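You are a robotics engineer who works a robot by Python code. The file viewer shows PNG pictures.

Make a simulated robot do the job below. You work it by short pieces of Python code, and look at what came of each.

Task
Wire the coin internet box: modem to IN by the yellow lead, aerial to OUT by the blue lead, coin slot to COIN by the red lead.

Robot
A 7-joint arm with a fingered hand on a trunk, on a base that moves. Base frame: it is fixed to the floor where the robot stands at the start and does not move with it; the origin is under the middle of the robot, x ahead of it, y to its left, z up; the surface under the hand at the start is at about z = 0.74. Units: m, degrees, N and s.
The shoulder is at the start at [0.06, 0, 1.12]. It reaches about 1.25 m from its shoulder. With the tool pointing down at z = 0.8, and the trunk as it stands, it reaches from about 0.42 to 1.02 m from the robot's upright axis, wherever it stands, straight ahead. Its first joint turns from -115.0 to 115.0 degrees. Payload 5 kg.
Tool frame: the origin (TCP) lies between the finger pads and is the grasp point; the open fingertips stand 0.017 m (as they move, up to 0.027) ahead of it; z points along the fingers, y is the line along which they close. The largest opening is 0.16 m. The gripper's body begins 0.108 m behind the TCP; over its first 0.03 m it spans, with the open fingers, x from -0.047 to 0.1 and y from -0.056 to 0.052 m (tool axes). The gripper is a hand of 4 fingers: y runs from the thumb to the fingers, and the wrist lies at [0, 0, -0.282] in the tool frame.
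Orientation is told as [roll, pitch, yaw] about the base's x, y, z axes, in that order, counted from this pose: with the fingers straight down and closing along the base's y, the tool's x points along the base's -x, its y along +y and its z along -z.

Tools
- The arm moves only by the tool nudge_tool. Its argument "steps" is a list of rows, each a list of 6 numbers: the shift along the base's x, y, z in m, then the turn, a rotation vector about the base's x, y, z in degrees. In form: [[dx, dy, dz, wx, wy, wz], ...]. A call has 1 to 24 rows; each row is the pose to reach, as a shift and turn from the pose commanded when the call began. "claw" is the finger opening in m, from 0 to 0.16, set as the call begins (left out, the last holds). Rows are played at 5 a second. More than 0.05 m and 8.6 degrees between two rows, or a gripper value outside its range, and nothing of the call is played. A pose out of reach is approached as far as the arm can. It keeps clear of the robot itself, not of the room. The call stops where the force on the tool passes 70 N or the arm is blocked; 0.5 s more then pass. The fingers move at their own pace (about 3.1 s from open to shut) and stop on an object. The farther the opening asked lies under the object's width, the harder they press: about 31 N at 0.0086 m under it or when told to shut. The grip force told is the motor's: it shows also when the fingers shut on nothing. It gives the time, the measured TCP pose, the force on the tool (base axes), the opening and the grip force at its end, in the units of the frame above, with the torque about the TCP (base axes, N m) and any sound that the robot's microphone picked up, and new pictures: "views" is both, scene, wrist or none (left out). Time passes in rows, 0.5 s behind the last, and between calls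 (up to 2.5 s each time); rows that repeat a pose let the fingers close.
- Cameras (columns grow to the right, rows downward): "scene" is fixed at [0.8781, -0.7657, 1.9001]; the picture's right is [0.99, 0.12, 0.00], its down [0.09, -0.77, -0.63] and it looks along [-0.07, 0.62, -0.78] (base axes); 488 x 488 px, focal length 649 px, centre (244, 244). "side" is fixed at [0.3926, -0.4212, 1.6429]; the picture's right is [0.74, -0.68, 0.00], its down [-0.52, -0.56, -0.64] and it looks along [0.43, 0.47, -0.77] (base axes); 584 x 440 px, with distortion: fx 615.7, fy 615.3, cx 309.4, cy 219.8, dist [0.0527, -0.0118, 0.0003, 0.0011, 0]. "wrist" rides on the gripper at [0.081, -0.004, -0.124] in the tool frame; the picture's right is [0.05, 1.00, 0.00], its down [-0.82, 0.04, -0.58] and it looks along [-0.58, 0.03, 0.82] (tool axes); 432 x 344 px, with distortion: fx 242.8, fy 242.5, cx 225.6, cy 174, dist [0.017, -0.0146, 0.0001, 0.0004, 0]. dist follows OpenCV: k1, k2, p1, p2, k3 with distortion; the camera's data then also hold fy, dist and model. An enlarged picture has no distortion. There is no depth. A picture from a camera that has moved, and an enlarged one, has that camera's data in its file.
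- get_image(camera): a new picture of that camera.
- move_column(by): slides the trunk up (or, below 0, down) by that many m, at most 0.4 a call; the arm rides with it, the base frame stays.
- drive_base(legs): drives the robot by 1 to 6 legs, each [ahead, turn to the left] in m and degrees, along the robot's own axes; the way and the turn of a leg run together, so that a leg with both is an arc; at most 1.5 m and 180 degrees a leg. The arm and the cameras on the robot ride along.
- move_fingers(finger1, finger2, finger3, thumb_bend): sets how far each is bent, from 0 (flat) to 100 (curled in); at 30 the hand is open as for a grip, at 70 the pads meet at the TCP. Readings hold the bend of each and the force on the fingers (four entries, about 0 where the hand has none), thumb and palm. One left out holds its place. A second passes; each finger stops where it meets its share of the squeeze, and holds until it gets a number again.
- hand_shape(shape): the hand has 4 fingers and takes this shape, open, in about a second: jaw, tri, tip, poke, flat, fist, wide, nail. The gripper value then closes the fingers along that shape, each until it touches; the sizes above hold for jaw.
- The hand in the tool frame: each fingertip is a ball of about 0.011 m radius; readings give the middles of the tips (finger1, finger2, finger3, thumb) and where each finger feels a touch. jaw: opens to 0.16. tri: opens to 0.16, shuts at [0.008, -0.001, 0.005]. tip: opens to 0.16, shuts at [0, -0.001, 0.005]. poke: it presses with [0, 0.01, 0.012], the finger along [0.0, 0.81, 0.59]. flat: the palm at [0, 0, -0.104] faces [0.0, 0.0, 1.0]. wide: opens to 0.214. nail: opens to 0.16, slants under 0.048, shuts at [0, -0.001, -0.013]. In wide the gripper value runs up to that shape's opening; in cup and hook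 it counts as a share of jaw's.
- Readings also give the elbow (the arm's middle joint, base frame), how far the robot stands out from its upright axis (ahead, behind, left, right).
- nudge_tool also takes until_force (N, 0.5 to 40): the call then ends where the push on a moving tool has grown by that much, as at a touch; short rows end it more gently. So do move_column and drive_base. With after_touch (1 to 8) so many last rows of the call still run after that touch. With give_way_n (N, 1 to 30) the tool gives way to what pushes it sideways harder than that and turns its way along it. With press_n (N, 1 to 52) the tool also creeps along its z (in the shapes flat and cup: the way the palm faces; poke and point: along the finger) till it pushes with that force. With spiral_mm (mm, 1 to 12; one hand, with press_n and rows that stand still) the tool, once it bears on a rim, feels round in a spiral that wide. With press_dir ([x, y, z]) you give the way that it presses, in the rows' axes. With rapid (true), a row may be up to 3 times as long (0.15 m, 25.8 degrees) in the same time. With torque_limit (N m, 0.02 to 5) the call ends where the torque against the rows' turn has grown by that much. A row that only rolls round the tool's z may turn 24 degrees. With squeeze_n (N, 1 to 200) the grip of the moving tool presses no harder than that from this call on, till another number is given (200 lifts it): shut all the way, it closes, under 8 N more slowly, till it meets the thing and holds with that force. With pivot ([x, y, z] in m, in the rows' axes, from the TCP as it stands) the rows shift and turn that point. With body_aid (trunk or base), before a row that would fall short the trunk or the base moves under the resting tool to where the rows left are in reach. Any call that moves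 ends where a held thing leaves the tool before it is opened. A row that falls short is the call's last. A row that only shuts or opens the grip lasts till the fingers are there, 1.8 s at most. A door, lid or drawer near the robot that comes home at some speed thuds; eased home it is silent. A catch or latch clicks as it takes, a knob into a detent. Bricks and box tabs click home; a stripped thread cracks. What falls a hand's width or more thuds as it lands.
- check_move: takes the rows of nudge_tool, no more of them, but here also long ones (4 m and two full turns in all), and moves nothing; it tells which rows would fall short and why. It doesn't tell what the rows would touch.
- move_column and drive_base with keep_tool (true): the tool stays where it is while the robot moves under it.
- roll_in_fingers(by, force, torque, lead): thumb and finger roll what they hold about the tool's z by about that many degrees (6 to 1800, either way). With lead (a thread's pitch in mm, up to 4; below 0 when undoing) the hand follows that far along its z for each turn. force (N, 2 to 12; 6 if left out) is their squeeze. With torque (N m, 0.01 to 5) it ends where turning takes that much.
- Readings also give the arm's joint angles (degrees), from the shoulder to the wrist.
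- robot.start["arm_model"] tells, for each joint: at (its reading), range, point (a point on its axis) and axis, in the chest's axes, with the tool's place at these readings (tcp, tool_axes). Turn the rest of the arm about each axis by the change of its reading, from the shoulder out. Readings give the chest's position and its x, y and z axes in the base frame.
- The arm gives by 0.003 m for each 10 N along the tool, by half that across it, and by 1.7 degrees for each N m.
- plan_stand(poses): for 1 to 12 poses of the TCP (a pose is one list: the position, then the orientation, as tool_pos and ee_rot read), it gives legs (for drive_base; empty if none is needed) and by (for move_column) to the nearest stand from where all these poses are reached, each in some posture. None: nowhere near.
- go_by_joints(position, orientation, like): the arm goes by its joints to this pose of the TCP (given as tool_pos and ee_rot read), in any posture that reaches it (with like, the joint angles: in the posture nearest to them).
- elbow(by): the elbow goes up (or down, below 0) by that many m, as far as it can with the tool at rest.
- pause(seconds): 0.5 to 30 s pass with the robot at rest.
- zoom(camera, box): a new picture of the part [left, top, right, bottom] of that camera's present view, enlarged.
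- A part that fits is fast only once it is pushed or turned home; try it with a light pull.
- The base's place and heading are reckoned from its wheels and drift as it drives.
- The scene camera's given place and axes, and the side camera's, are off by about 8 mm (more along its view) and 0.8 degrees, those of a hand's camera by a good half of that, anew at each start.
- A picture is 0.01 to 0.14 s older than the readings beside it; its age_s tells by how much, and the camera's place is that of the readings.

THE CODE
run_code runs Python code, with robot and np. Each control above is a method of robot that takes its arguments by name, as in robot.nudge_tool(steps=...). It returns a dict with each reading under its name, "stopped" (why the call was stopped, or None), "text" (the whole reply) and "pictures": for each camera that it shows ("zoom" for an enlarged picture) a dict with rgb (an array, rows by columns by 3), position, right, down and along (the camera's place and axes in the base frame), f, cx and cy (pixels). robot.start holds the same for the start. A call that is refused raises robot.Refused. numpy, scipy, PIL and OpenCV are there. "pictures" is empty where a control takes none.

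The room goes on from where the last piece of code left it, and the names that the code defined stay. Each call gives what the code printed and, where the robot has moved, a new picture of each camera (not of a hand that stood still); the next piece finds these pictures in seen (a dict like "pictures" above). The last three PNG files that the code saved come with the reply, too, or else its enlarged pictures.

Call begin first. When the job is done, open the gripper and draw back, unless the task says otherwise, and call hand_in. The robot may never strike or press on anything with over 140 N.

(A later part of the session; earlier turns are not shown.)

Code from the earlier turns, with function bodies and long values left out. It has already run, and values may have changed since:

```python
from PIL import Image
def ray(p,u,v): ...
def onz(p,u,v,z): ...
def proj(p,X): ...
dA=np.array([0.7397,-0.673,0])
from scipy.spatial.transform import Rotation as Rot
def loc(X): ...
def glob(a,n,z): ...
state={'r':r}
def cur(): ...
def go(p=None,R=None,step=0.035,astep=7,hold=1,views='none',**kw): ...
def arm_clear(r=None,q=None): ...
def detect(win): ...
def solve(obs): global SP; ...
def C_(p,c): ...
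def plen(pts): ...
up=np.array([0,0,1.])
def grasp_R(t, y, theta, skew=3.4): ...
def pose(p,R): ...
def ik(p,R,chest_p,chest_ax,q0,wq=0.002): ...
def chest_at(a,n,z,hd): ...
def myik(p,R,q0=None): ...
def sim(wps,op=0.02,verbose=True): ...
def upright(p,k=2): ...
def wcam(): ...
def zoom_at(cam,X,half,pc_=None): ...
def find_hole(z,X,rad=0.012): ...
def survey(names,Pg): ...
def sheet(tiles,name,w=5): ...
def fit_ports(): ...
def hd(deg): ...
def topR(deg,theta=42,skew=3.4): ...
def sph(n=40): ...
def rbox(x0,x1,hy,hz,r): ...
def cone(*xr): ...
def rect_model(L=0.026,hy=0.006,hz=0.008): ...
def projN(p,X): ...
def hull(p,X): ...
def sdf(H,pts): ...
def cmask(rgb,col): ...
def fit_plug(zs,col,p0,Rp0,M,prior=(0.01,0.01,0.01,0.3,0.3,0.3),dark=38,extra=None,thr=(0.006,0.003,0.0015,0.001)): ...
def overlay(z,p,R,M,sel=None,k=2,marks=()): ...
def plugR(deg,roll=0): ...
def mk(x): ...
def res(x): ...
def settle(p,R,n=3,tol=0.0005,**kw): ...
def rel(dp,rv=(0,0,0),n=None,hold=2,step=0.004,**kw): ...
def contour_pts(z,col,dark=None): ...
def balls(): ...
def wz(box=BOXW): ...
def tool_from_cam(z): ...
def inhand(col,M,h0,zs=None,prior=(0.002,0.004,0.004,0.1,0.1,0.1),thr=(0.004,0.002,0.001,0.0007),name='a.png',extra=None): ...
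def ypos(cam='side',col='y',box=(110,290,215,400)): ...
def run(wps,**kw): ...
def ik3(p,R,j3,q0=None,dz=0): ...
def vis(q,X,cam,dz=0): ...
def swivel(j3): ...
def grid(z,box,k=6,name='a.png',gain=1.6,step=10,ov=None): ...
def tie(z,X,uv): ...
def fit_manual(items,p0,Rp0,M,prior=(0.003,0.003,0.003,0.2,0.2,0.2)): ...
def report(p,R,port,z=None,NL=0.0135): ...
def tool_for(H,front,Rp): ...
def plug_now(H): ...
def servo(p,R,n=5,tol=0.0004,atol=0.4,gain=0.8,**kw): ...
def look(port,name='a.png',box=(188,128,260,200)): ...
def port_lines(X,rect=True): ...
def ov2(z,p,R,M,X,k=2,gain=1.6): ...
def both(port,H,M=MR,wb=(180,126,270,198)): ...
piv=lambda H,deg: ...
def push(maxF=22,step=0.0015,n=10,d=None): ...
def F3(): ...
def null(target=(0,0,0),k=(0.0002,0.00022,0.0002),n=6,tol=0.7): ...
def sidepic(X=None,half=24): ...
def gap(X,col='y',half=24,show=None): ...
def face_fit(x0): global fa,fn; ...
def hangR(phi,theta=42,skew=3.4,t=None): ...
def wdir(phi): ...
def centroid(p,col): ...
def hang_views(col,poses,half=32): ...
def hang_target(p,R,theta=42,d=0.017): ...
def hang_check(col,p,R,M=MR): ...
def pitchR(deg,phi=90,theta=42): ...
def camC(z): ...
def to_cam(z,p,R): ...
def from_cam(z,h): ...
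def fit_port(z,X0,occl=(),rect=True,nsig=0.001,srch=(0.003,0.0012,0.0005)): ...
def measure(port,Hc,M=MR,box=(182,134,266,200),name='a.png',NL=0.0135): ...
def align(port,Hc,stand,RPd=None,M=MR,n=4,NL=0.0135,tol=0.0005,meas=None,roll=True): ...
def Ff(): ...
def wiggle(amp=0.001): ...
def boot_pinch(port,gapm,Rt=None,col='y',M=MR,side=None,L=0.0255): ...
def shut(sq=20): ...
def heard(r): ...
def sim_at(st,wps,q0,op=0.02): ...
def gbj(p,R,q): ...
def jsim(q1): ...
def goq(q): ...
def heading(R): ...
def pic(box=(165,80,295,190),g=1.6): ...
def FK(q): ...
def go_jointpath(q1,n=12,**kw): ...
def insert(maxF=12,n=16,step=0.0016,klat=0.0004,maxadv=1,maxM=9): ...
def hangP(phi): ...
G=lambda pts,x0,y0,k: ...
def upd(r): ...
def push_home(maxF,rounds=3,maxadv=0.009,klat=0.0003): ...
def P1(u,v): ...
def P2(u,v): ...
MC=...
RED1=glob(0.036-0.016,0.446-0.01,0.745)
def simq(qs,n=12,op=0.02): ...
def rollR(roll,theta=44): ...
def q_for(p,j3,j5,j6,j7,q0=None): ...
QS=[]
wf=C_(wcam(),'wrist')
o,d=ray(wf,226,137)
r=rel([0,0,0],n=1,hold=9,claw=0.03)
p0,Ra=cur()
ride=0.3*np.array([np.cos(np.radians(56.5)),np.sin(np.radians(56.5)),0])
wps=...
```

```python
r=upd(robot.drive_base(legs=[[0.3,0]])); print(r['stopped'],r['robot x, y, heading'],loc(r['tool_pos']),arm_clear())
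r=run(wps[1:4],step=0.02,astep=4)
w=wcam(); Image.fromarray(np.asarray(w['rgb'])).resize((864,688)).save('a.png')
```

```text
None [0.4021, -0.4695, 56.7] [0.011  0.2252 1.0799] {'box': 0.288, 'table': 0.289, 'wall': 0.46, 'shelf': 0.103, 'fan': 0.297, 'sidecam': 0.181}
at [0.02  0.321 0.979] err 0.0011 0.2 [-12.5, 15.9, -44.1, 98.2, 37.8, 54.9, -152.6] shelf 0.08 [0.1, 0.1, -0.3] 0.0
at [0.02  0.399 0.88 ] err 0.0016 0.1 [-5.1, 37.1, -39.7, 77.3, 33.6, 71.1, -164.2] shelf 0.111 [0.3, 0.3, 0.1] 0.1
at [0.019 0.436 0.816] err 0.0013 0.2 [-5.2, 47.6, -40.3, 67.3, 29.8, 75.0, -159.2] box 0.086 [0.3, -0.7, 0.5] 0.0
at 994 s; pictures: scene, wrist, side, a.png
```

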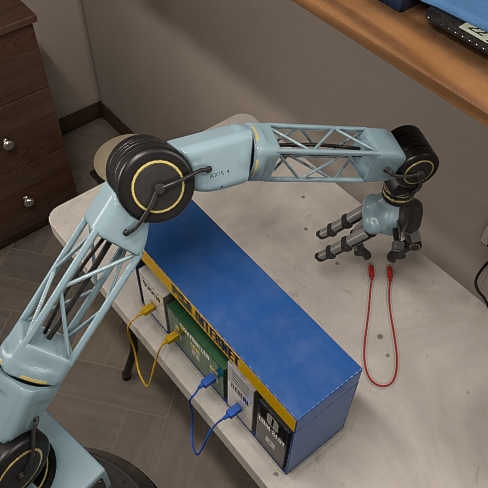

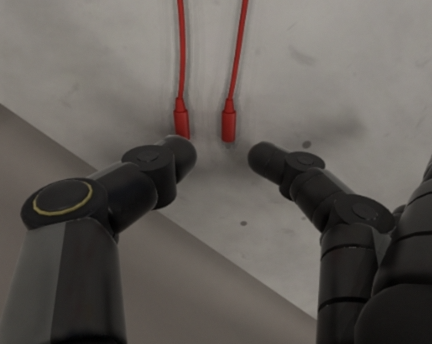

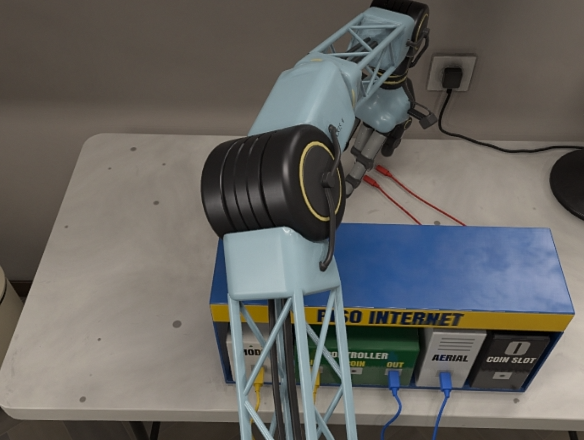

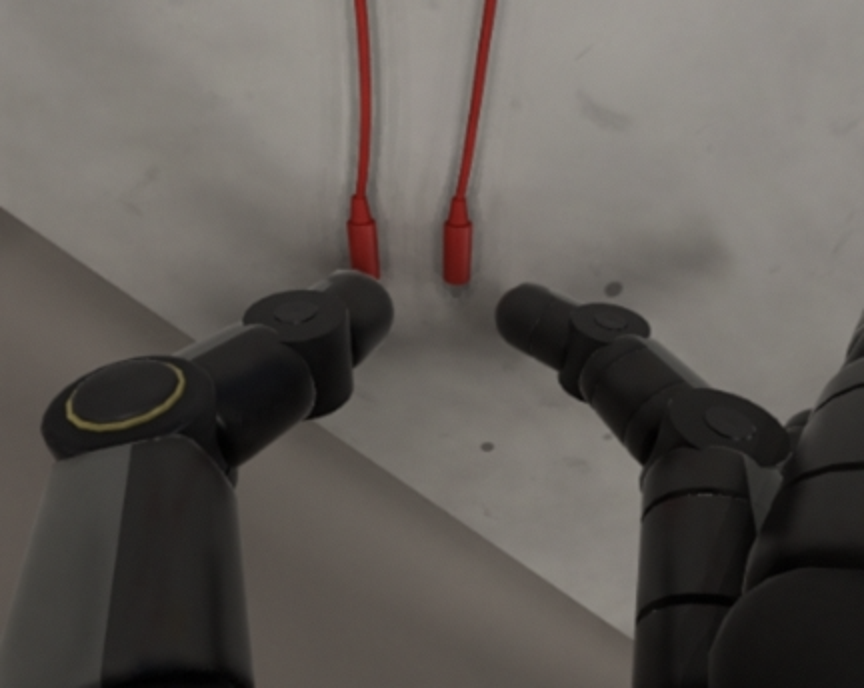

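```python
ZR=0.7453
def red_fit(uv=None,p0=None,deg=135,half=30,name='a.png',zs=0.0003):
    w=C_(wcam(),'wrist')
    if uv is None: uv=proj(w,p0-hd(deg)*0.013)
    u,v=uv; z=wz([round(u-half),round(v-half*0.8),round(u+half),round(v+half*0.8)])
    if p0 is None: p0=onz(w,u,v,ZR)+hd(deg)*0.013
    p,R,sel=fit_plug([z],'r',p0,plugR(deg),MC,prior=(0.01,0.01,zs,0.001,0.003,0.3),thr=(0.004,0.002,0.001))
    tp,tR=tool_from_cam(z)
    print('plug',loc(p),'heading',round(heading(R),1),'tcp in plug',np.round(R.T@(tp-p)*1000,1))
    Image.fromarray(overlay(z,p,R,MC,sel[0])).save(name); return p,R
pr1,Rr1=red_fit((228,125))
print(state['r']['text'][-330:])
```

```text
pts [324] rms mm [0.23]
plug [0.0007 0.4463 0.7444] heading 137.0 tcp in plug [-22.7  -5.4  72.7]
.0881, 1.1826]
joints allow a turn about the tool's z of: [350.0, -20.0]
trunk travel left (down, up): [-0.225, 0.765]
robot x, y, heading: [0.4018, -0.4698, 56.7]
stands out: [0.906, 0.31, 0.35, 0.35]
chest position: [0.3996, -0.4696, 0.8688]
chest axes: [[0.5491, 0.8357, -0.0002], [-0.8357, 0.5491, 0.0], [0.0001, 0.0002, 1.0]]
at 994 s; pictures: a.png
```

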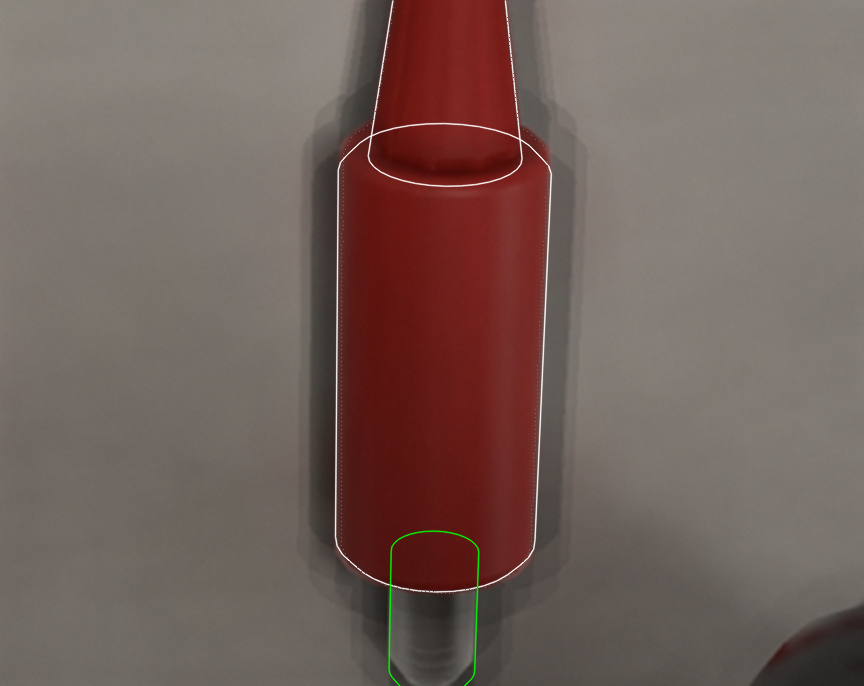

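```python
MC={'body':cone((0,0.0053),(-0.0008,0.00607),(-0.0257,0.00607),(-0.0265,0.0053)),'boot':cone((-0.0265,0.0045),(-0.0365,0.0031)),'nose':cone((0,0.00275),(0.0085,0.00275),(0.0104,0.0015)),'L':0.0265}
Rt=topR(heading(Rr1),0,0); c=pr1-Rr1[:,0]*0.014
pt=c+up*0.035; go(pt,Rt,step=0.008,hold=3,claw=0.016); servo(pt,Rt,n=2,tol=0.0008)
pr1,Rr1=red_fit(p0=pr1,deg=heading(Rr1),half=36); print(state['r']['joint angles'],state['r']['fingertips'])
```

```text
servo 1 [ 0.3 -1.1 -0.2] [-0.   0.1  0.4] [0.3, 0.2, -0.1]
pts [316] rms mm [0.09]
plug [0.0003 0.4474 0.7444] heading 137.1 tcp in plug [-16.2   1.   35.9]
[-5.8, 48.8, -39.4, 69.6, 30.3, 71.8, -161.5] [[0.0308, 0.1233, -0.0126], [-0.0004, 0.019, 0.0072], [-0.03, 0.1248, -0.015], [0.0006, -0.0213, 0.0037]]
at 997 s; pictures: scene, wrist, side, a.png
```

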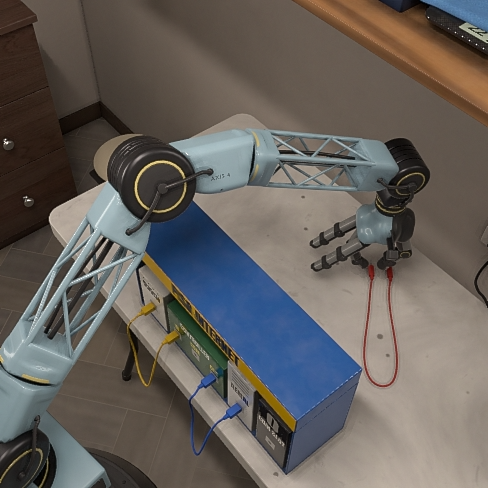

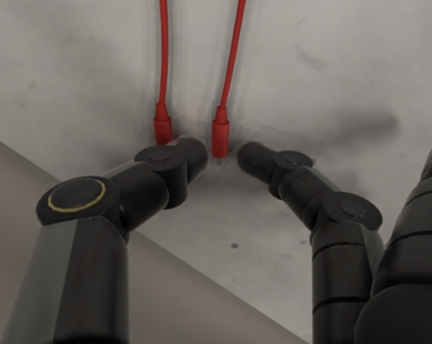

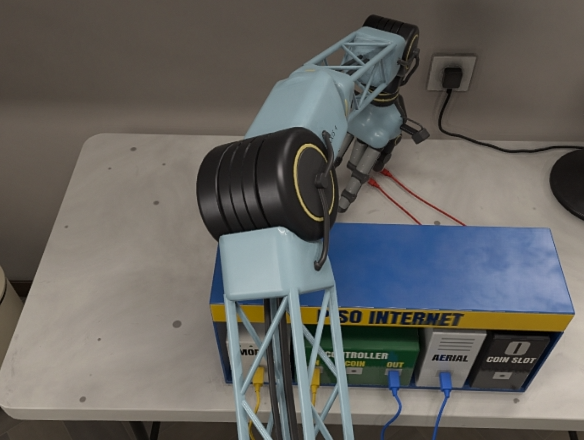

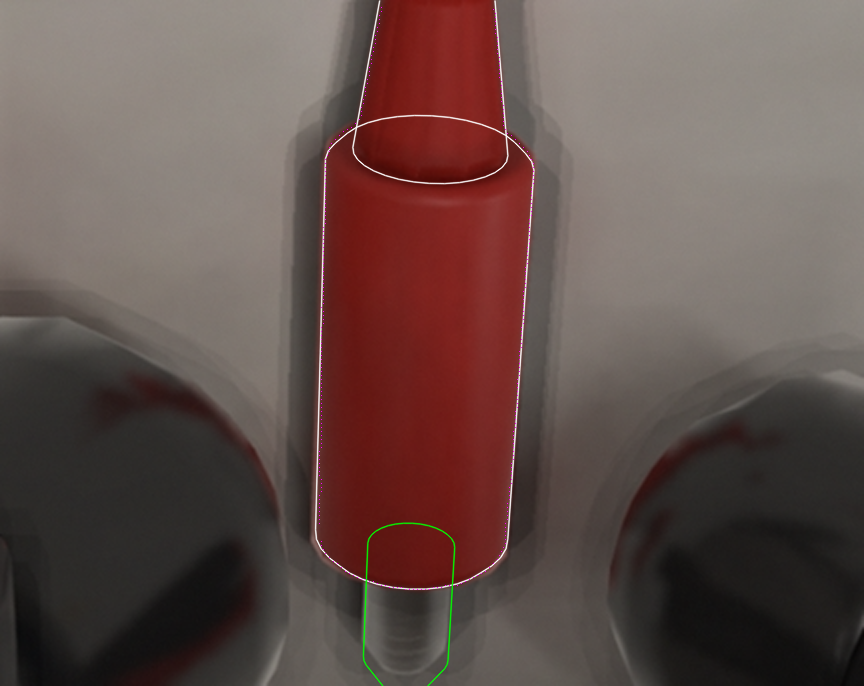

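```python
MC['nose']=cone((0,0.00275),(0.0076,0.00275),(0.0093,0.0016))
r=rel(-up*0.028+Rr1[:,0]*0.002-Rr1[:,1]*0.001,n=16,hold=1,until_force=1.5); print(r.get('touch'))
r=rel(up*0.001,n=1,hold=3)
r=rel([0,0,0],n=1,hold=10,claw=0.0,squeeze_n=3); print(r.get('touch'),r['fingertips'])
z=wz([170,120,280,208]); Image.fromarray(z['rgb']).save('a.png')
```

```text
rel -> [0.0107 0.4376 0.7588] F(a,n,z) [ 0.13 -0.15  0.2 ] M [-0.03, 0.01, -0.01] w 0.0154 0.1 ff [0.0, 0.1, 0.1, 0.0, 0.6, 0.0] stopped in row 14: the force on the tool changed by as much as was asked; the commanded pose now lies on the row's line, as far along as the tool got 
[None, None, None, [0.0, -0.0232, 0.0189]]
rel -> [0.0101 0.4378 0.7595] F(a,n,z) [-0.31  0.22 -0.19] M [-0.01, 0.01, 0.0] w 0.0154 0.0 ff [0.0, 0.0, 0.0, 0.0, 0.0, 0.1] None 
rel -> [0.0092 0.4384 0.7608] F(a,n,z) [0.02 0.08 1.25] M [0.0, 0.03, -0.01] w 0.0023 3.5 ff [0.0, 3.0, 0.1, 0.0, 2.8, 0.0] None 
[None, [0.0004, 0.0035, 0.0106], None, [0.0002, -0.0059, 0.0103]] [[0.0302, 0.1151, -0.007], [0.0003, 0.011, 0.0058], [-0.0303, 0.1098, -0.0043], [0.0, -0.0144, 0.0039]]
at 1005 s; pictures: scene, wrist, side, a.png
```

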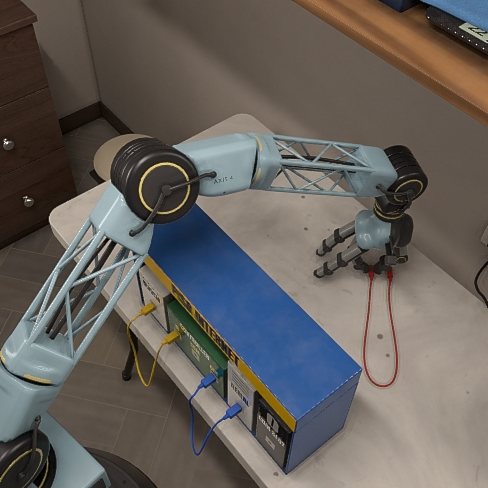

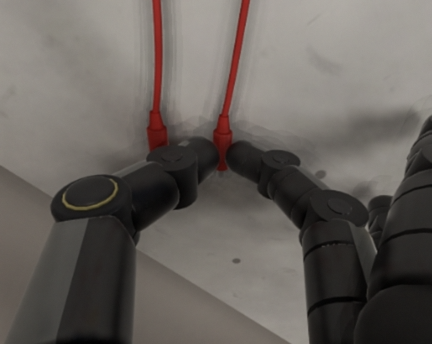

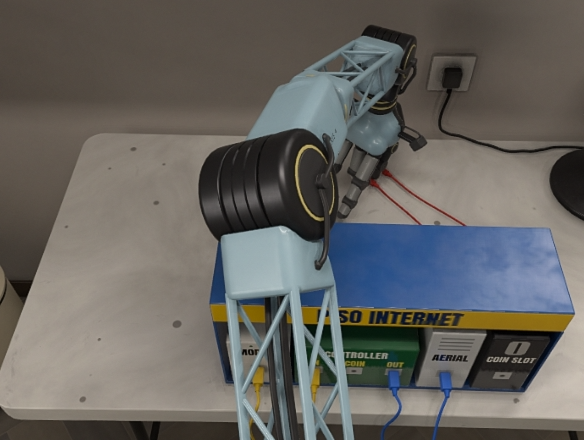

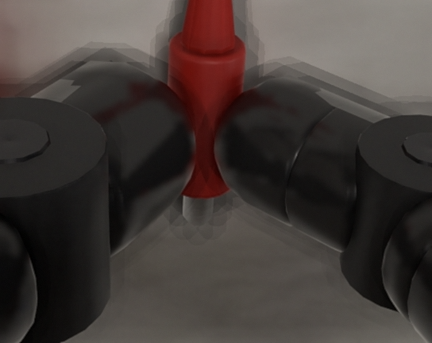

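```python
r=rel(up*0.003,n=2,hold=3); print(r.get('touch'))
r=rel(Rr1[:,1]*0.045,step=0.003,hold=3,until_force=3); print(r.get('touch'))
z=wz([170,120,280,208]); Image.fromarray(z['rgb']).save('a.png')
```

```text
rel -> [0.009  0.4388 0.7639] F(a,n,z) [-0.11  0.28  0.19] M [-0.02, 0.0, -0.01] w 0.0003 3.0 ff [0.1, 0.0, 0.0, 0.0, 0.0, 0.0] None 
None
rel -> [0.0016 0.432  0.7652] F(a,n,z) [-0.22 -0.06  2.1 ] M [-0.01, -0.06, 0.02] w 0.0003 2.8 ff [0.0, 0.0, 0.0, 0.0, 0.0, 0.0] stopped in row 5: the held thing left the tool; the commanded pose is now the measured one 
None
at 1007 s; pictures: scene, wrist, side, a.png
```

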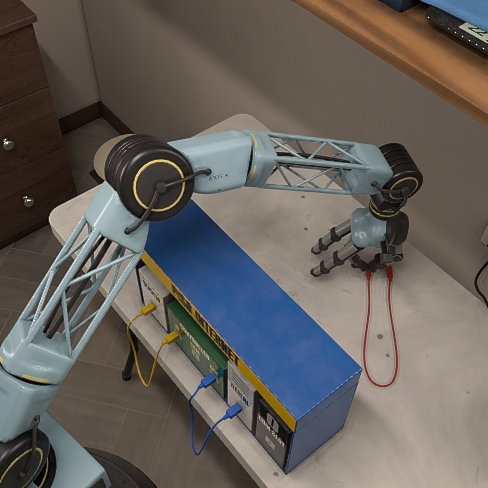

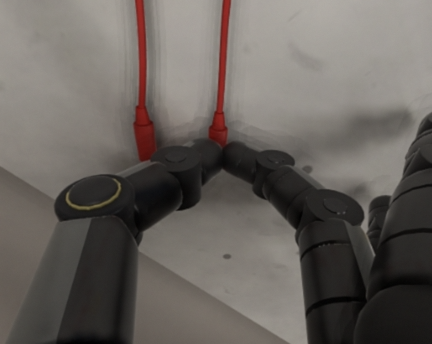

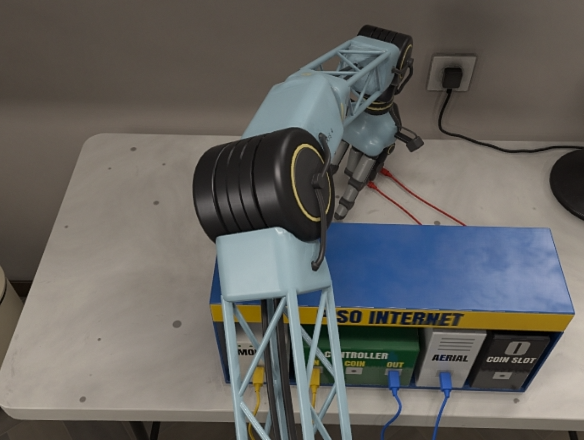

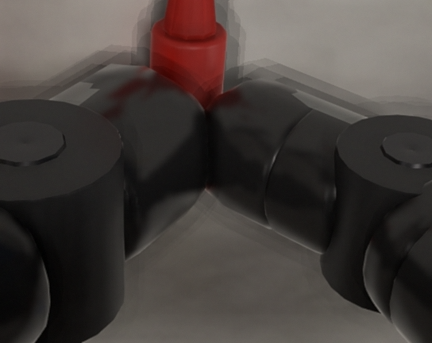

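```python
r=rel(-Rr1[:,1]*0.002+up*0.001,n=1,hold=6,claw=0.013,squeeze_n=6)
r=rel(-up*0.008,n=8,hold=1,until_force=1.5); print(r.get('touch'))
r=rel(up*0.0012,n=1,hold=3)
r=rel(Rr1[:,1]*0.04,step=0.003,hold=3,until_force=3); print(r.get('touch'))
z=wz([120,100,300,244]); Image.fromarray(z['rgb']).save('a.png')
```

```text
rel -> [0.0047 0.4323 0.7654] F(a,n,z) [-0.02 -0.08  0.19] M [-0.01, 0.02, 0.01] w 0.0122 0.0 ff [0.0, 0.0, 0.0, 0.1, 0.0, 0.1] None 
rel -> [0.0038 0.4336 0.7621] F(a,n,z) [-0.38 -0.62  0.9 ] M [0.01, 0.02, 0.01] w 0.0123 0.1 ff [0.0, 0.1, 0.0, 0.0, 0.5, 0.1] stopped in row 6: the force on the tool changed by as much as was asked; the commanded pose now lies on the row's line, as far along as the tool got 
[None, None, None, [-0.0005, -0.0109, 0.0109]]
rel -> [0.004  0.4334 0.7635] F(a,n,z) [ 0.14  0.13 -0.05] M [0.0, 0.04, 0.02] w 0.0123 0.1 ff [0.0, 0.0, 0.0, 0.0, 0.0, 0.0] None 
rel -> [-0.025   0.4037  0.7625] F(a,n,z) [-0.17  0.17 -0.35] M [-0.03, 0.0, -0.01] w 0.0104 0.1 ff [0.0, 0.0, 0.0, 0.0, 0.1, 0.1] None 
None
at 1015 s; pictures: scene, wrist, side, a.png
```

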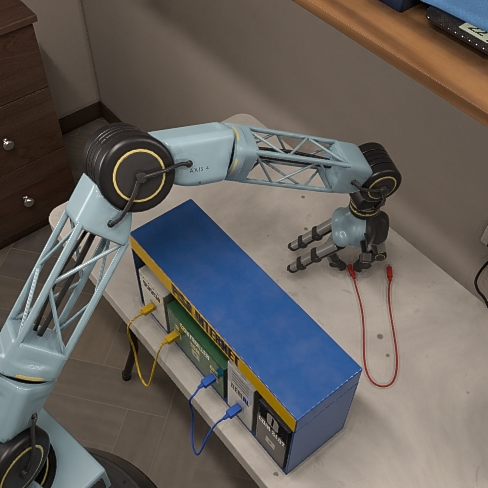

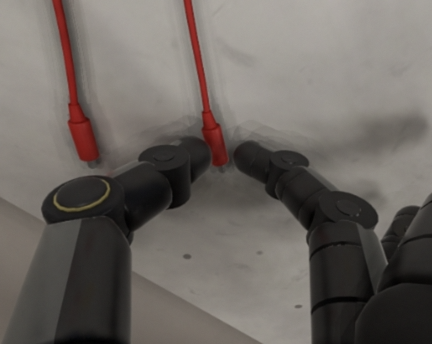

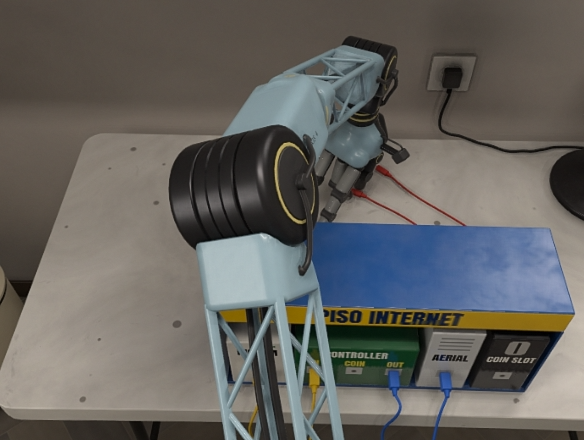

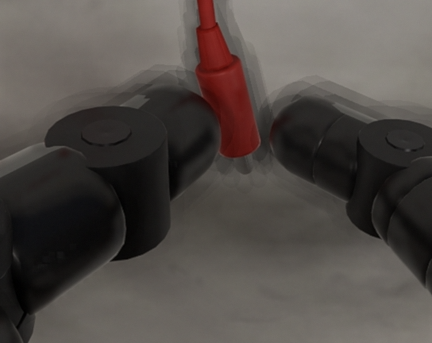

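```python
r=rel(up*0.05,step=0.006,hold=2,claw=0.02)
r=upd(robot.elbow(by=0.06)); print(r['joint angles'],r['elbow'],arm_clear())
r=upd(robot.hand_shape(shape='nail')); r=rel([0,0,0],n=1,hold=9,claw=0.023,squeeze_n=20); print(r['fingertips'])
w=wcam(); Image.fromarray(np.asarray(w['rgb'])).resize((864,688)).save('b.png')
pr1,Rr1=red_fit(p0=glob(-0.033,0.412,ZR),deg=150,half=36)
```

```text
rel -> [-0.0242  0.4033  0.812 ] F(a,n,z) [ 0.21 -0.15 -0.04] M [-0.01, 0.03, -0.03] w 0.0179 0.1 ff [0.0, 0.0, 0.0, 0.1, 0.0, 0.0] None 
[6.1, 38.2, -11.1, 75.6, 7.6, 67.1, -146.4] [0.6552, -0.1591, 1.2369] {'box': 0.125, 'table': 0.263, 'wall': 0.151, 'shelf': 0.146, 'fan': 0.289, 'sidecam': 0.444}
rel -> [-0.0243  0.4034  0.8118] F(a,n,z) [-0.05  0.04 -0.1 ] M [-0.01, 0.0, -0.02] w 0.0233 0.1 ff [0.0, 0.0, 0.1, 0.0, 0.1, 0.1] None 
[[0.0305, 0.1228, -0.0131], [-0.0002, 0.0216, -0.0121], [-0.0294, 0.1236, -0.0156], [-0.0005, -0.0229, -0.0142]]
pts [102] rms mm [0.48]
plug [-0.0274  0.4149  0.7453] heading 137.8 tcp in plug [-12.3   3.8  67.8]
at 1025 s; pictures: scene, wrist, side, b.png, a.png
```

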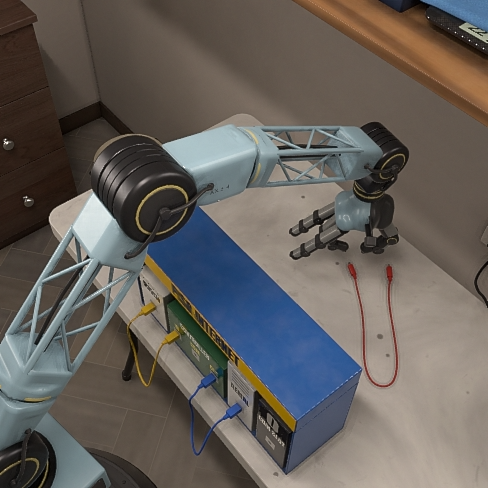

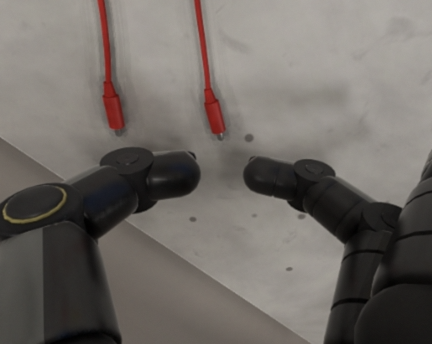

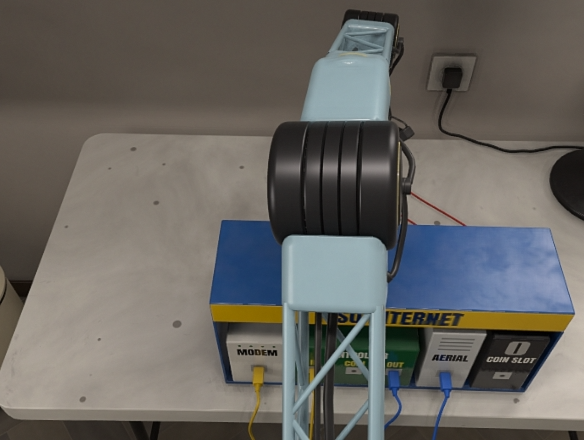

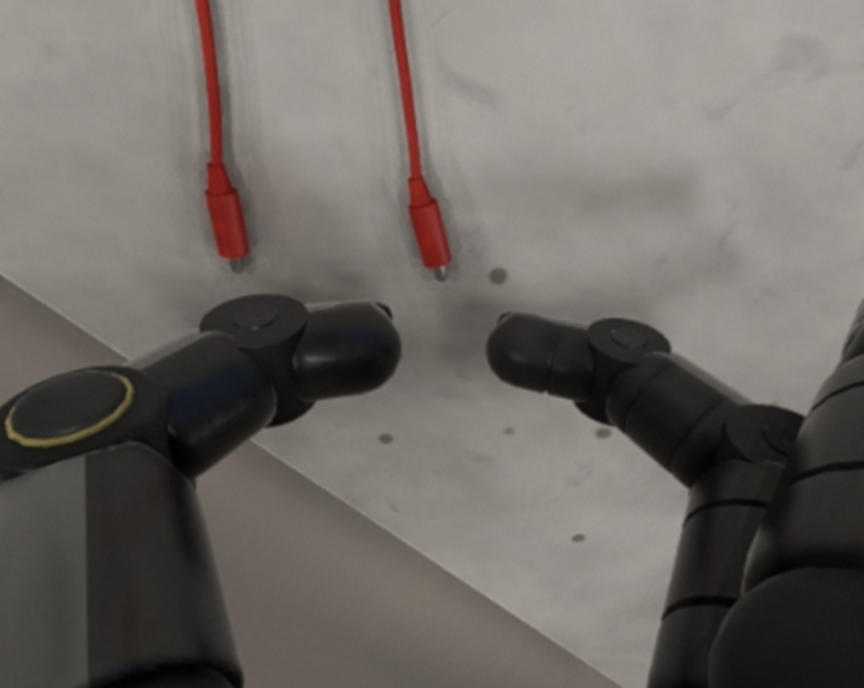

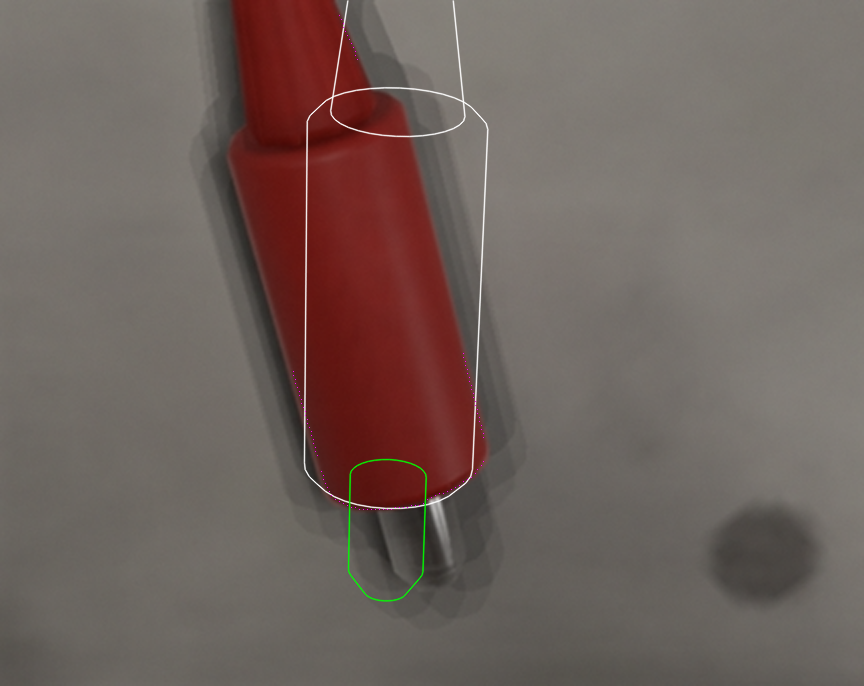

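```python
pr1,Rr1=red_fit(uv=(215,117),deg=152,half=36)
w=C_(wcam(),'wrist'); P2c=onz(w,114,112,ZR); print('neighbour in plug frame',np.round(Rr1.T@(P2c-pr1)*1000))
Rt=topR(heading(Rr1),0,0); c=pr1-Rr1[:,0]*0.0145
pt=c+up*0.022; sim([(pt,Rt)])
go(pt,Rt,step=0.008,astep=3,hold=3); servo(pt,Rt,n=2,tol=0.0008)
pr1,Rr1=red_fit(p0=pr1,deg=heading(Rr1),half=40); print(state['r']['joint angles'],state['r']['fingertips'])
```

```text
pts [293] rms mm [0.07]
plug [-0.0282  0.4138  0.7452] heading 153.4 tcp in plug [-11.1   5.5  67.9]
neighbour in plug frame [-36. -79.   0.]
to [-0.015  0.407  0.767] err 0.0 hand table 0.01 arm box 0.1 qmin [   6.   39.  -11.   76.    8.   63. -163.] qmax [   7.   41.  -11.   77.    8.   65. -155.]
servo 1 [-1.  -0.2 -0.9] [-0.   0.1  0. ] [0.3, -0.1, 0.5]
pts [313] rms mm [0.09]
plug [-0.0297  0.4139  0.7452] heading 153.3 tcp in plug [-15.7  -1.8  22.1]
[9.2, 40.4, -6.8, 77.2, 5.0, 62.8, -161.2] [[0.0305, 0.1228, -0.0131], [-0.0002, 0.0216, -0.0121], [-0.0294, 0.1236, -0.0156], [-0.0005, -0.0229, -0.0142]]
at 1029 s; pictures: scene, wrist, side, a.png
```

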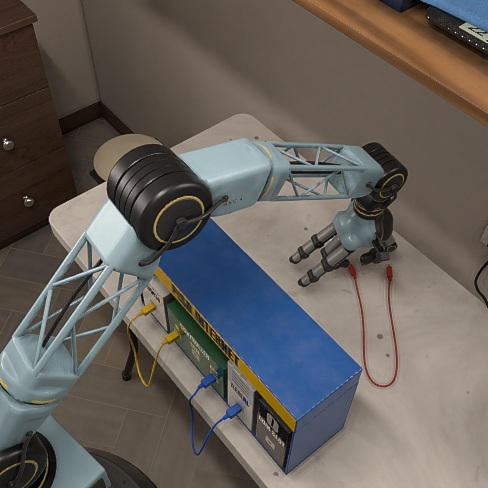

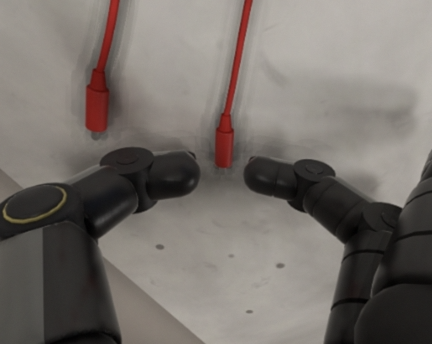

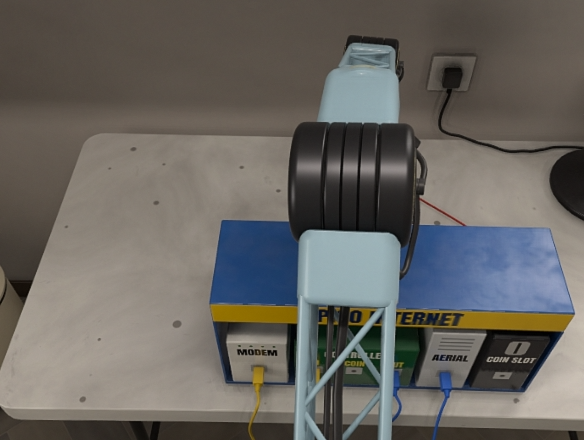

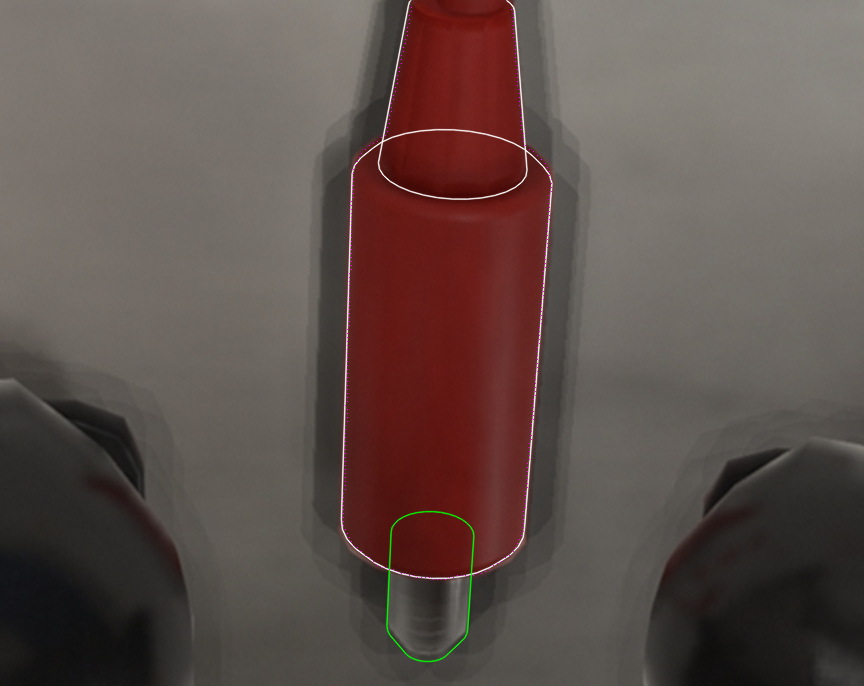

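```python
r=rel(-up*0.02+Rr1[:,0]*0.0012+Rr1[:,1]*0.0018,n=8,hold=2,until_force=2.0); print(r.get('touch'))
r=rel([0,0,0],n=1,hold=9,press_n=3); print(r.get('touch'),r['fingertips'])
z=wz([170,130,280,218]); Image.fromarray(z['rgb']).save('a.png')
```

```text
rel -> [-0.0182  0.4069  0.7466] F(a,n,z) [ 0.17 -0.1  -0.45] M [-0.01, 0.01, -0.02] w 0.0233 0.1 ff [0.1, 0.0, 0.0, 0.0, 0.1, 0.1] None 
None
rel -> [-0.0192  0.4068  0.7387] F(a,n,z) [-0.05  0.05  0.32] M [0.0, 0.01, 0.04] w 0.0241 0.0 ff [0.1, 1.4, 0.1, 0.1, 1.7, 0.0] None 
[None, [0.0002, 0.0185, -0.0021], None, [0.0, -0.0235, -0.0015]] [[0.0305, 0.1228, -0.0131], [-0.0002, 0.0216, -0.0121], [-0.0294, 0.1236, -0.0156], [-0.0005, -0.0229, -0.0142]]
at 1034 s; pictures: scene, wrist, side, a.png
```

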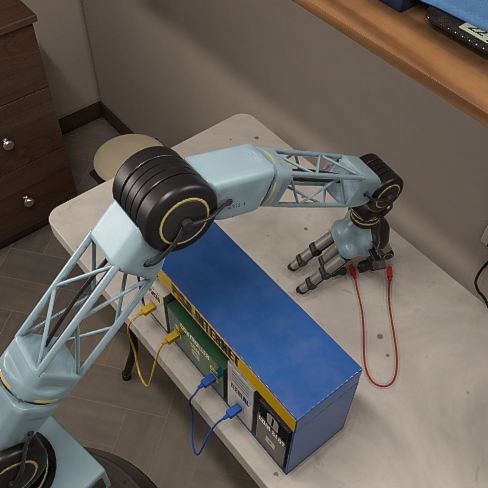

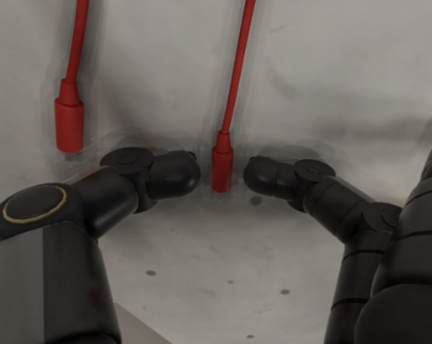

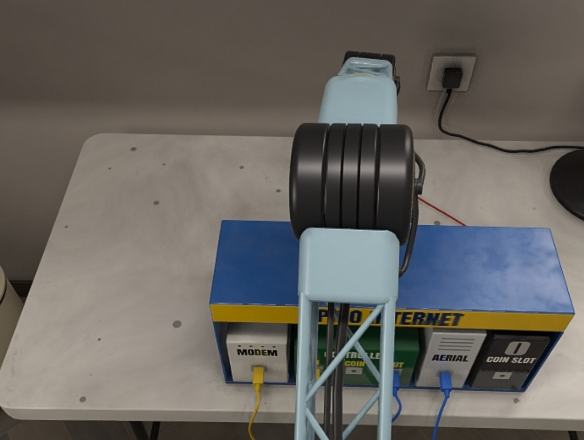

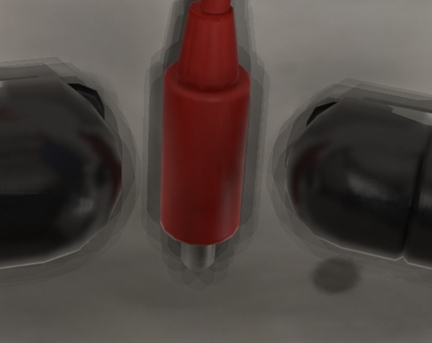

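```python
r=rel([0,0,0],n=1,hold=9,claw=0.0,squeeze_n=5,press_n=3); print(r.get('touch'),r['fingertips'],r['bend'])
z=wz([170,130,280,218]); Image.fromarray(z['rgb']).save('a.png')
r=rel(up*0.016,n=2,hold=4); print(r.get('touch'),r['fingertips'])
z=wz([170,130,280,218]); Image.fromarray(z['rgb']).save('b.png')
```

```text
rel -> [-0.0208  0.4056  0.7423] F(a,n,z) [-0.65 -1.51  4.39] M [-0.29, 0.65, -0.01] w 0.0068 5.4 ff [4.2, 3.5, 2.1, 0.0, 3.6, 0.0] None 
[[0.0296, 0.1115, 0.0038], [-0.0001, 0.0045, -0.0091], [-0.0306, 0.1133, 0.0034], [0.0005, -0.0065, -0.0112]] [[0.0303, 0.1113, -0.0051], [0.0, 0.0136, -0.0119], [-0.0302, 0.1135, -0.0047], [-0.0007, -0.0178, -0.0138]] [11.0, 74.0, 11.0, 59.0]
rel -> [-0.0183  0.4066  0.755 ] F(a,n,z) [ 0.01  0.23 -0.16] M [-0.01, 0.02, -0.03] w 0.0068 4.6 ff [0.1, 3.3, 0.0, 0.0, 3.6, 0.0] None 
[None, [-0.0001, 0.0038, -0.009], None, [0.0, -0.0059, -0.0108]] [[0.0298, 0.1059, 0.0], [0.0, 0.0136, -0.0119], [-0.0302, 0.0995, 0.0025], [-0.0007, -0.0178, -0.0138]]
at 1037 s; pictures: scene, wrist, side, a.png, b.png
```

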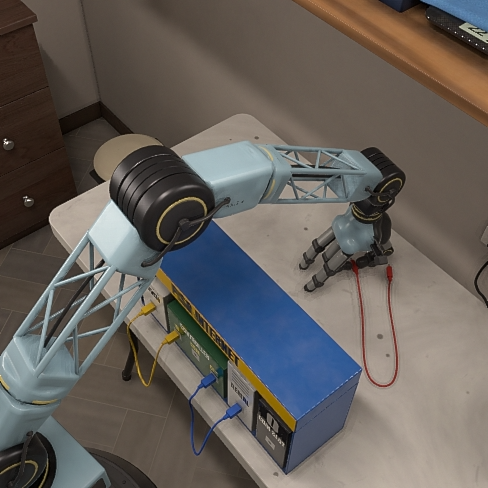

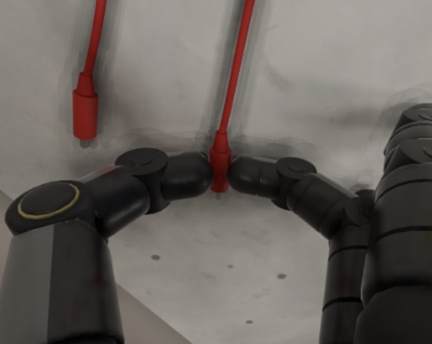

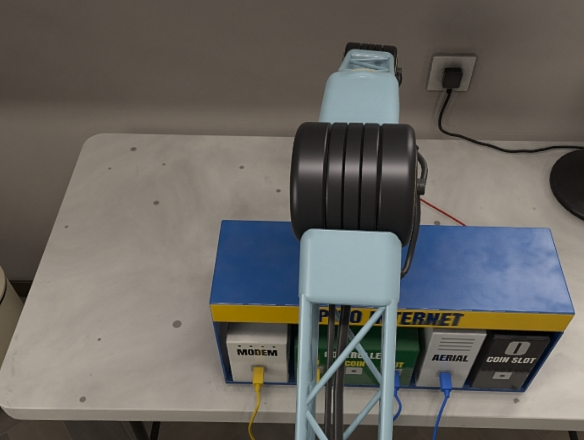

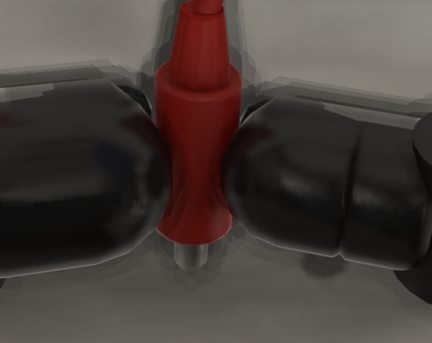

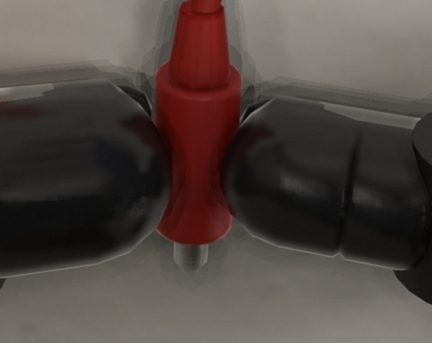

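```python
r=rel([0,0,0],n=1,hold=5,claw=0.0,squeeze_n=9); print(r.get('touch'))
for i in range(2): r=upd(robot.move_fingers(finger1=0,finger3=0))
print(r['bend'],r['finger forces'],r.get('touch'))
z=wz([170,130,280,218]); Image.fromarray(z['rgb']).save('a.png')
def leanR(h,b): return Rot.from_rotvec(dA*np.radians(b)).as_matrix()@topR(h,0,0)
W=[(glob(0.0,0.39,0.84),leanR(135,0)),(glob(0.08,0.35,0.92),leanR(100,18)),(glob(0.18,0.25,1.02),leanR(70,25)),(glob(0.31,0.13,1.03),leanR(30,15)),(glob(0.37,0.03,1.0),leanR(-20,5))]
sim(W)
```

```text
rel -> [-0.0184  0.4066  0.755 ] F(a,n,z) [-0.13 -0.21 -0.08] M [0.01, -0.01, 0.0] w 0.006 9.0 ff [0.1, 6.6, 0.1, 0.1, 6.7, 0.1] None 
[None, [-0.0001, 0.004, -0.0102], None, [0.0005, -0.0073, -0.011]]
[8.0, 74.0, 4.0, 59.0] [0.1, 6.6, 0.0, 0.0, 6.6, 0.1] [None, [0.0002, 0.0039, -0.0096], None, [-0.0003, -0.0075, -0.0114]]
to [-0.    0.39  0.84] err 0.0 hand table 0.026 arm box 0.109 qmin [  10.   35.   -6.   76.    4.   64. -155.] qmax [  11.   39.   -6.   77.    4.   69. -143.]
to [0.08 0.35 0.92] err 0.0 hand box 0.066 arm shelf 0.098 qmin [  13.   20.   -6.   81.    5.   51. -138.] qmax [  18.   31.   -6.   92.    9.   64. -119.]
to [0.18 0.25 1.02] err 0.0 hand box 0.062 arm shelf 0.077 qmin [  20.    8.   -6.   94.   10.   51. -116.] qmax [  30.   18.   -6.   98.   15.   53. -104.]
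to [0.31 0.13 1.03] err 0.0 hand box 0.049 arm shelf 0.099 qmin [ 33.   7.  -6.  93.  12.  56. -98.] qmax [ 45.   9.  -6.  97.  14.  67. -76.]
to [0.37 0.03 1.  ] err 0.0 hand fan 0.062 arm shelf 0.156 qmin [ 47.   9.  -6.  94.   5.  68. -68.] qmax [ 53.  10.  -6.  94.  10.  73. -32.]
at 1041 s; pictures: scene, wrist, side, a.png
```

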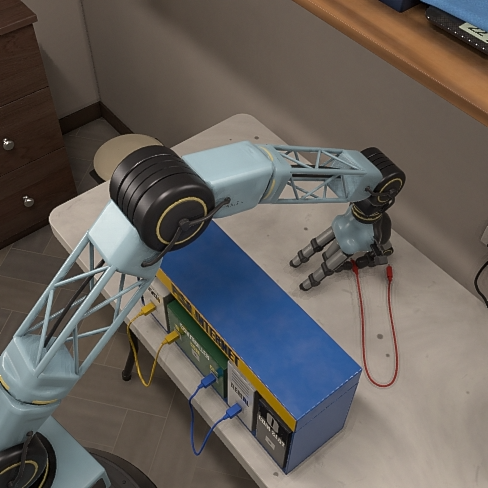

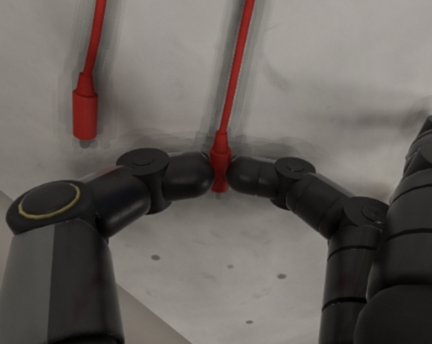

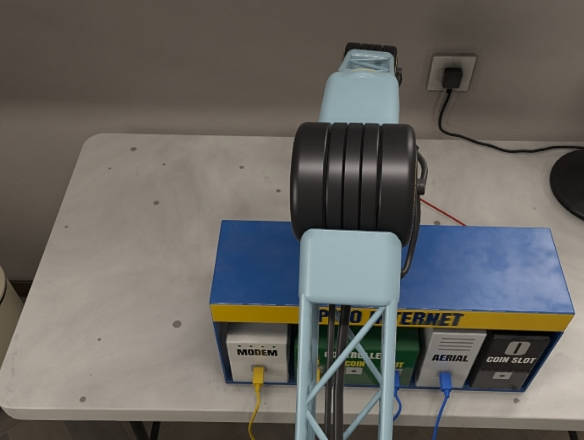

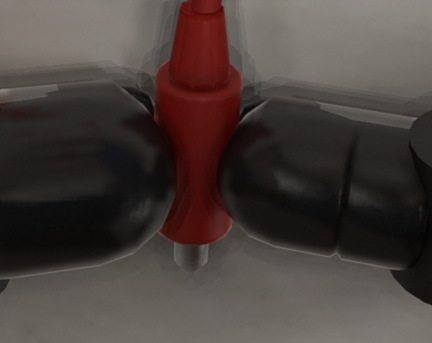

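```python
r=run(W[:3],step=0.014,astep=4)
print(r.get('touch'))
z=wz([170,130,280,218]); Image.fromarray(z['rgb']).save('a.png')
```

```text
at [0.001 0.39  0.839] err 0.0018 0.3 [8.4, 35.5, -10.0, 76.7, 6.1, 68.2, -144.8] shelf 0.13 [-0.5, -0.3, -0.7] 6.5
at [0.078 0.351 0.921] err 0.0025 0.5 [9.2, 21.1, -17.7, 91.6, 14.4, 52.0, -123.1] shelf 0.098 [-0.1, 0.2, -0.6] 6.5
at [0.181 0.251 1.02 ] err 0.0014 0.3 [14.6, 8.5, -24.0, 97.7, 18.7, 53.4, -107.0] shelf 0.09 [0.8, -0.2, -1.7] 6.5
[None, [-0.0003, 0.004, -0.0094], None, [0.0008, -0.007, -0.0098]]
at 1048 s; pictures: scene, wrist, side, a.png
```

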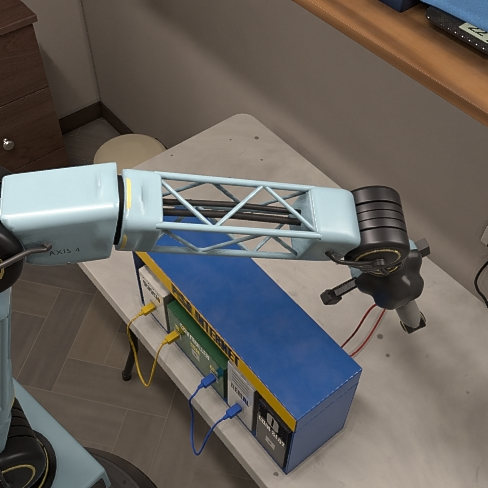

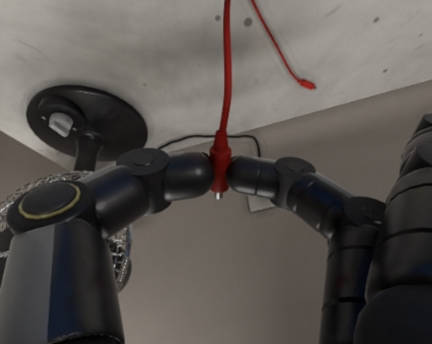

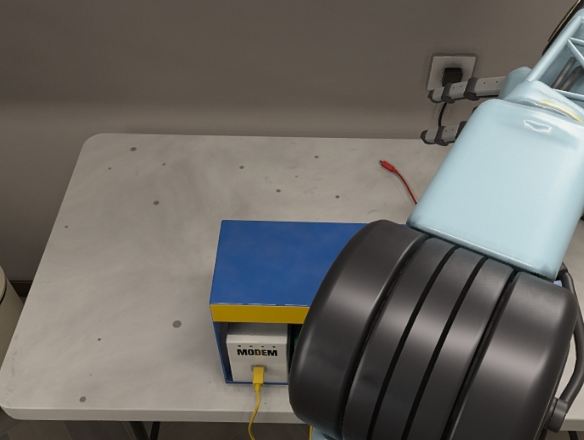

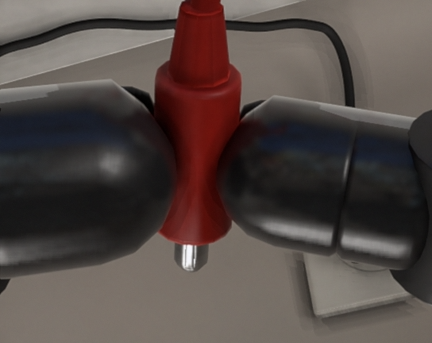

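```python
W=[(glob(0.29,0.19,1.02),leanR(40,20)),(glob(0.35,0.11,1.02),leanR(10,12)),(glob(0.38,0.02,1.0),leanR(-25,3))]
sim(W)
r=run(W,step=0.012,astep=4)
print(r.get('touch'))
w=wcam(); Image.fromarray(np.asarray(w['rgb'])).resize((864,688)).save('a.png')
```

```text
to [0.29 0.19 1.02] err 0.0 hand box 0.06 arm shelf 0.096 qmin [  18.    9.  -24.   93.   19.   56. -102.] qmax [ 27.  12. -24.  97.  20.  63. -88.]
to [0.35 0.11 1.02] err 0.0 hand fan 0.038 arm shelf 0.126 qmin [ 28.  12. -24.  90.  15.  64. -81.] qmax [ 34.  13. -24.  92.  18.  71. -62.]
to [0.38 0.02 1.  ] err 0.0 hand fan 0.082 arm shelf 0.165 qmin [ 35.  12. -24.  91.   7.  71. -54.] qmax [ 39.  12. -24.  93.  13.  75. -30.]
at [0.291 0.19  1.02 ] err 0.0009 0.2 [21.5, 12.3, -30.6, 92.8, 21.9, 62.9, -89.2] shelf 0.119 [0.1, 0.0, -0.6] 6.5
at [0.348 0.11  1.02 ] err 0.0022 0.1 [21.8, 14.1, -39.4, 90.4, 19.2, 71.8, -65.8] shelf 0.154 [0.2, 1.4, 0.2] 6.4
at [0.38  0.019 0.999] err 0.0016 0.4 [21.1, 14.7, -46.8, 93.2, 13.7, 75.7, -36.4] shelf 0.204 [1.2, -0.4, -0.9] 6.4
[None, [-0.0001, 0.0039, -0.0107], None, [-0.0007, -0.0065, -0.01]]
at 1057 s; pictures: scene, wrist, side, a.png
```

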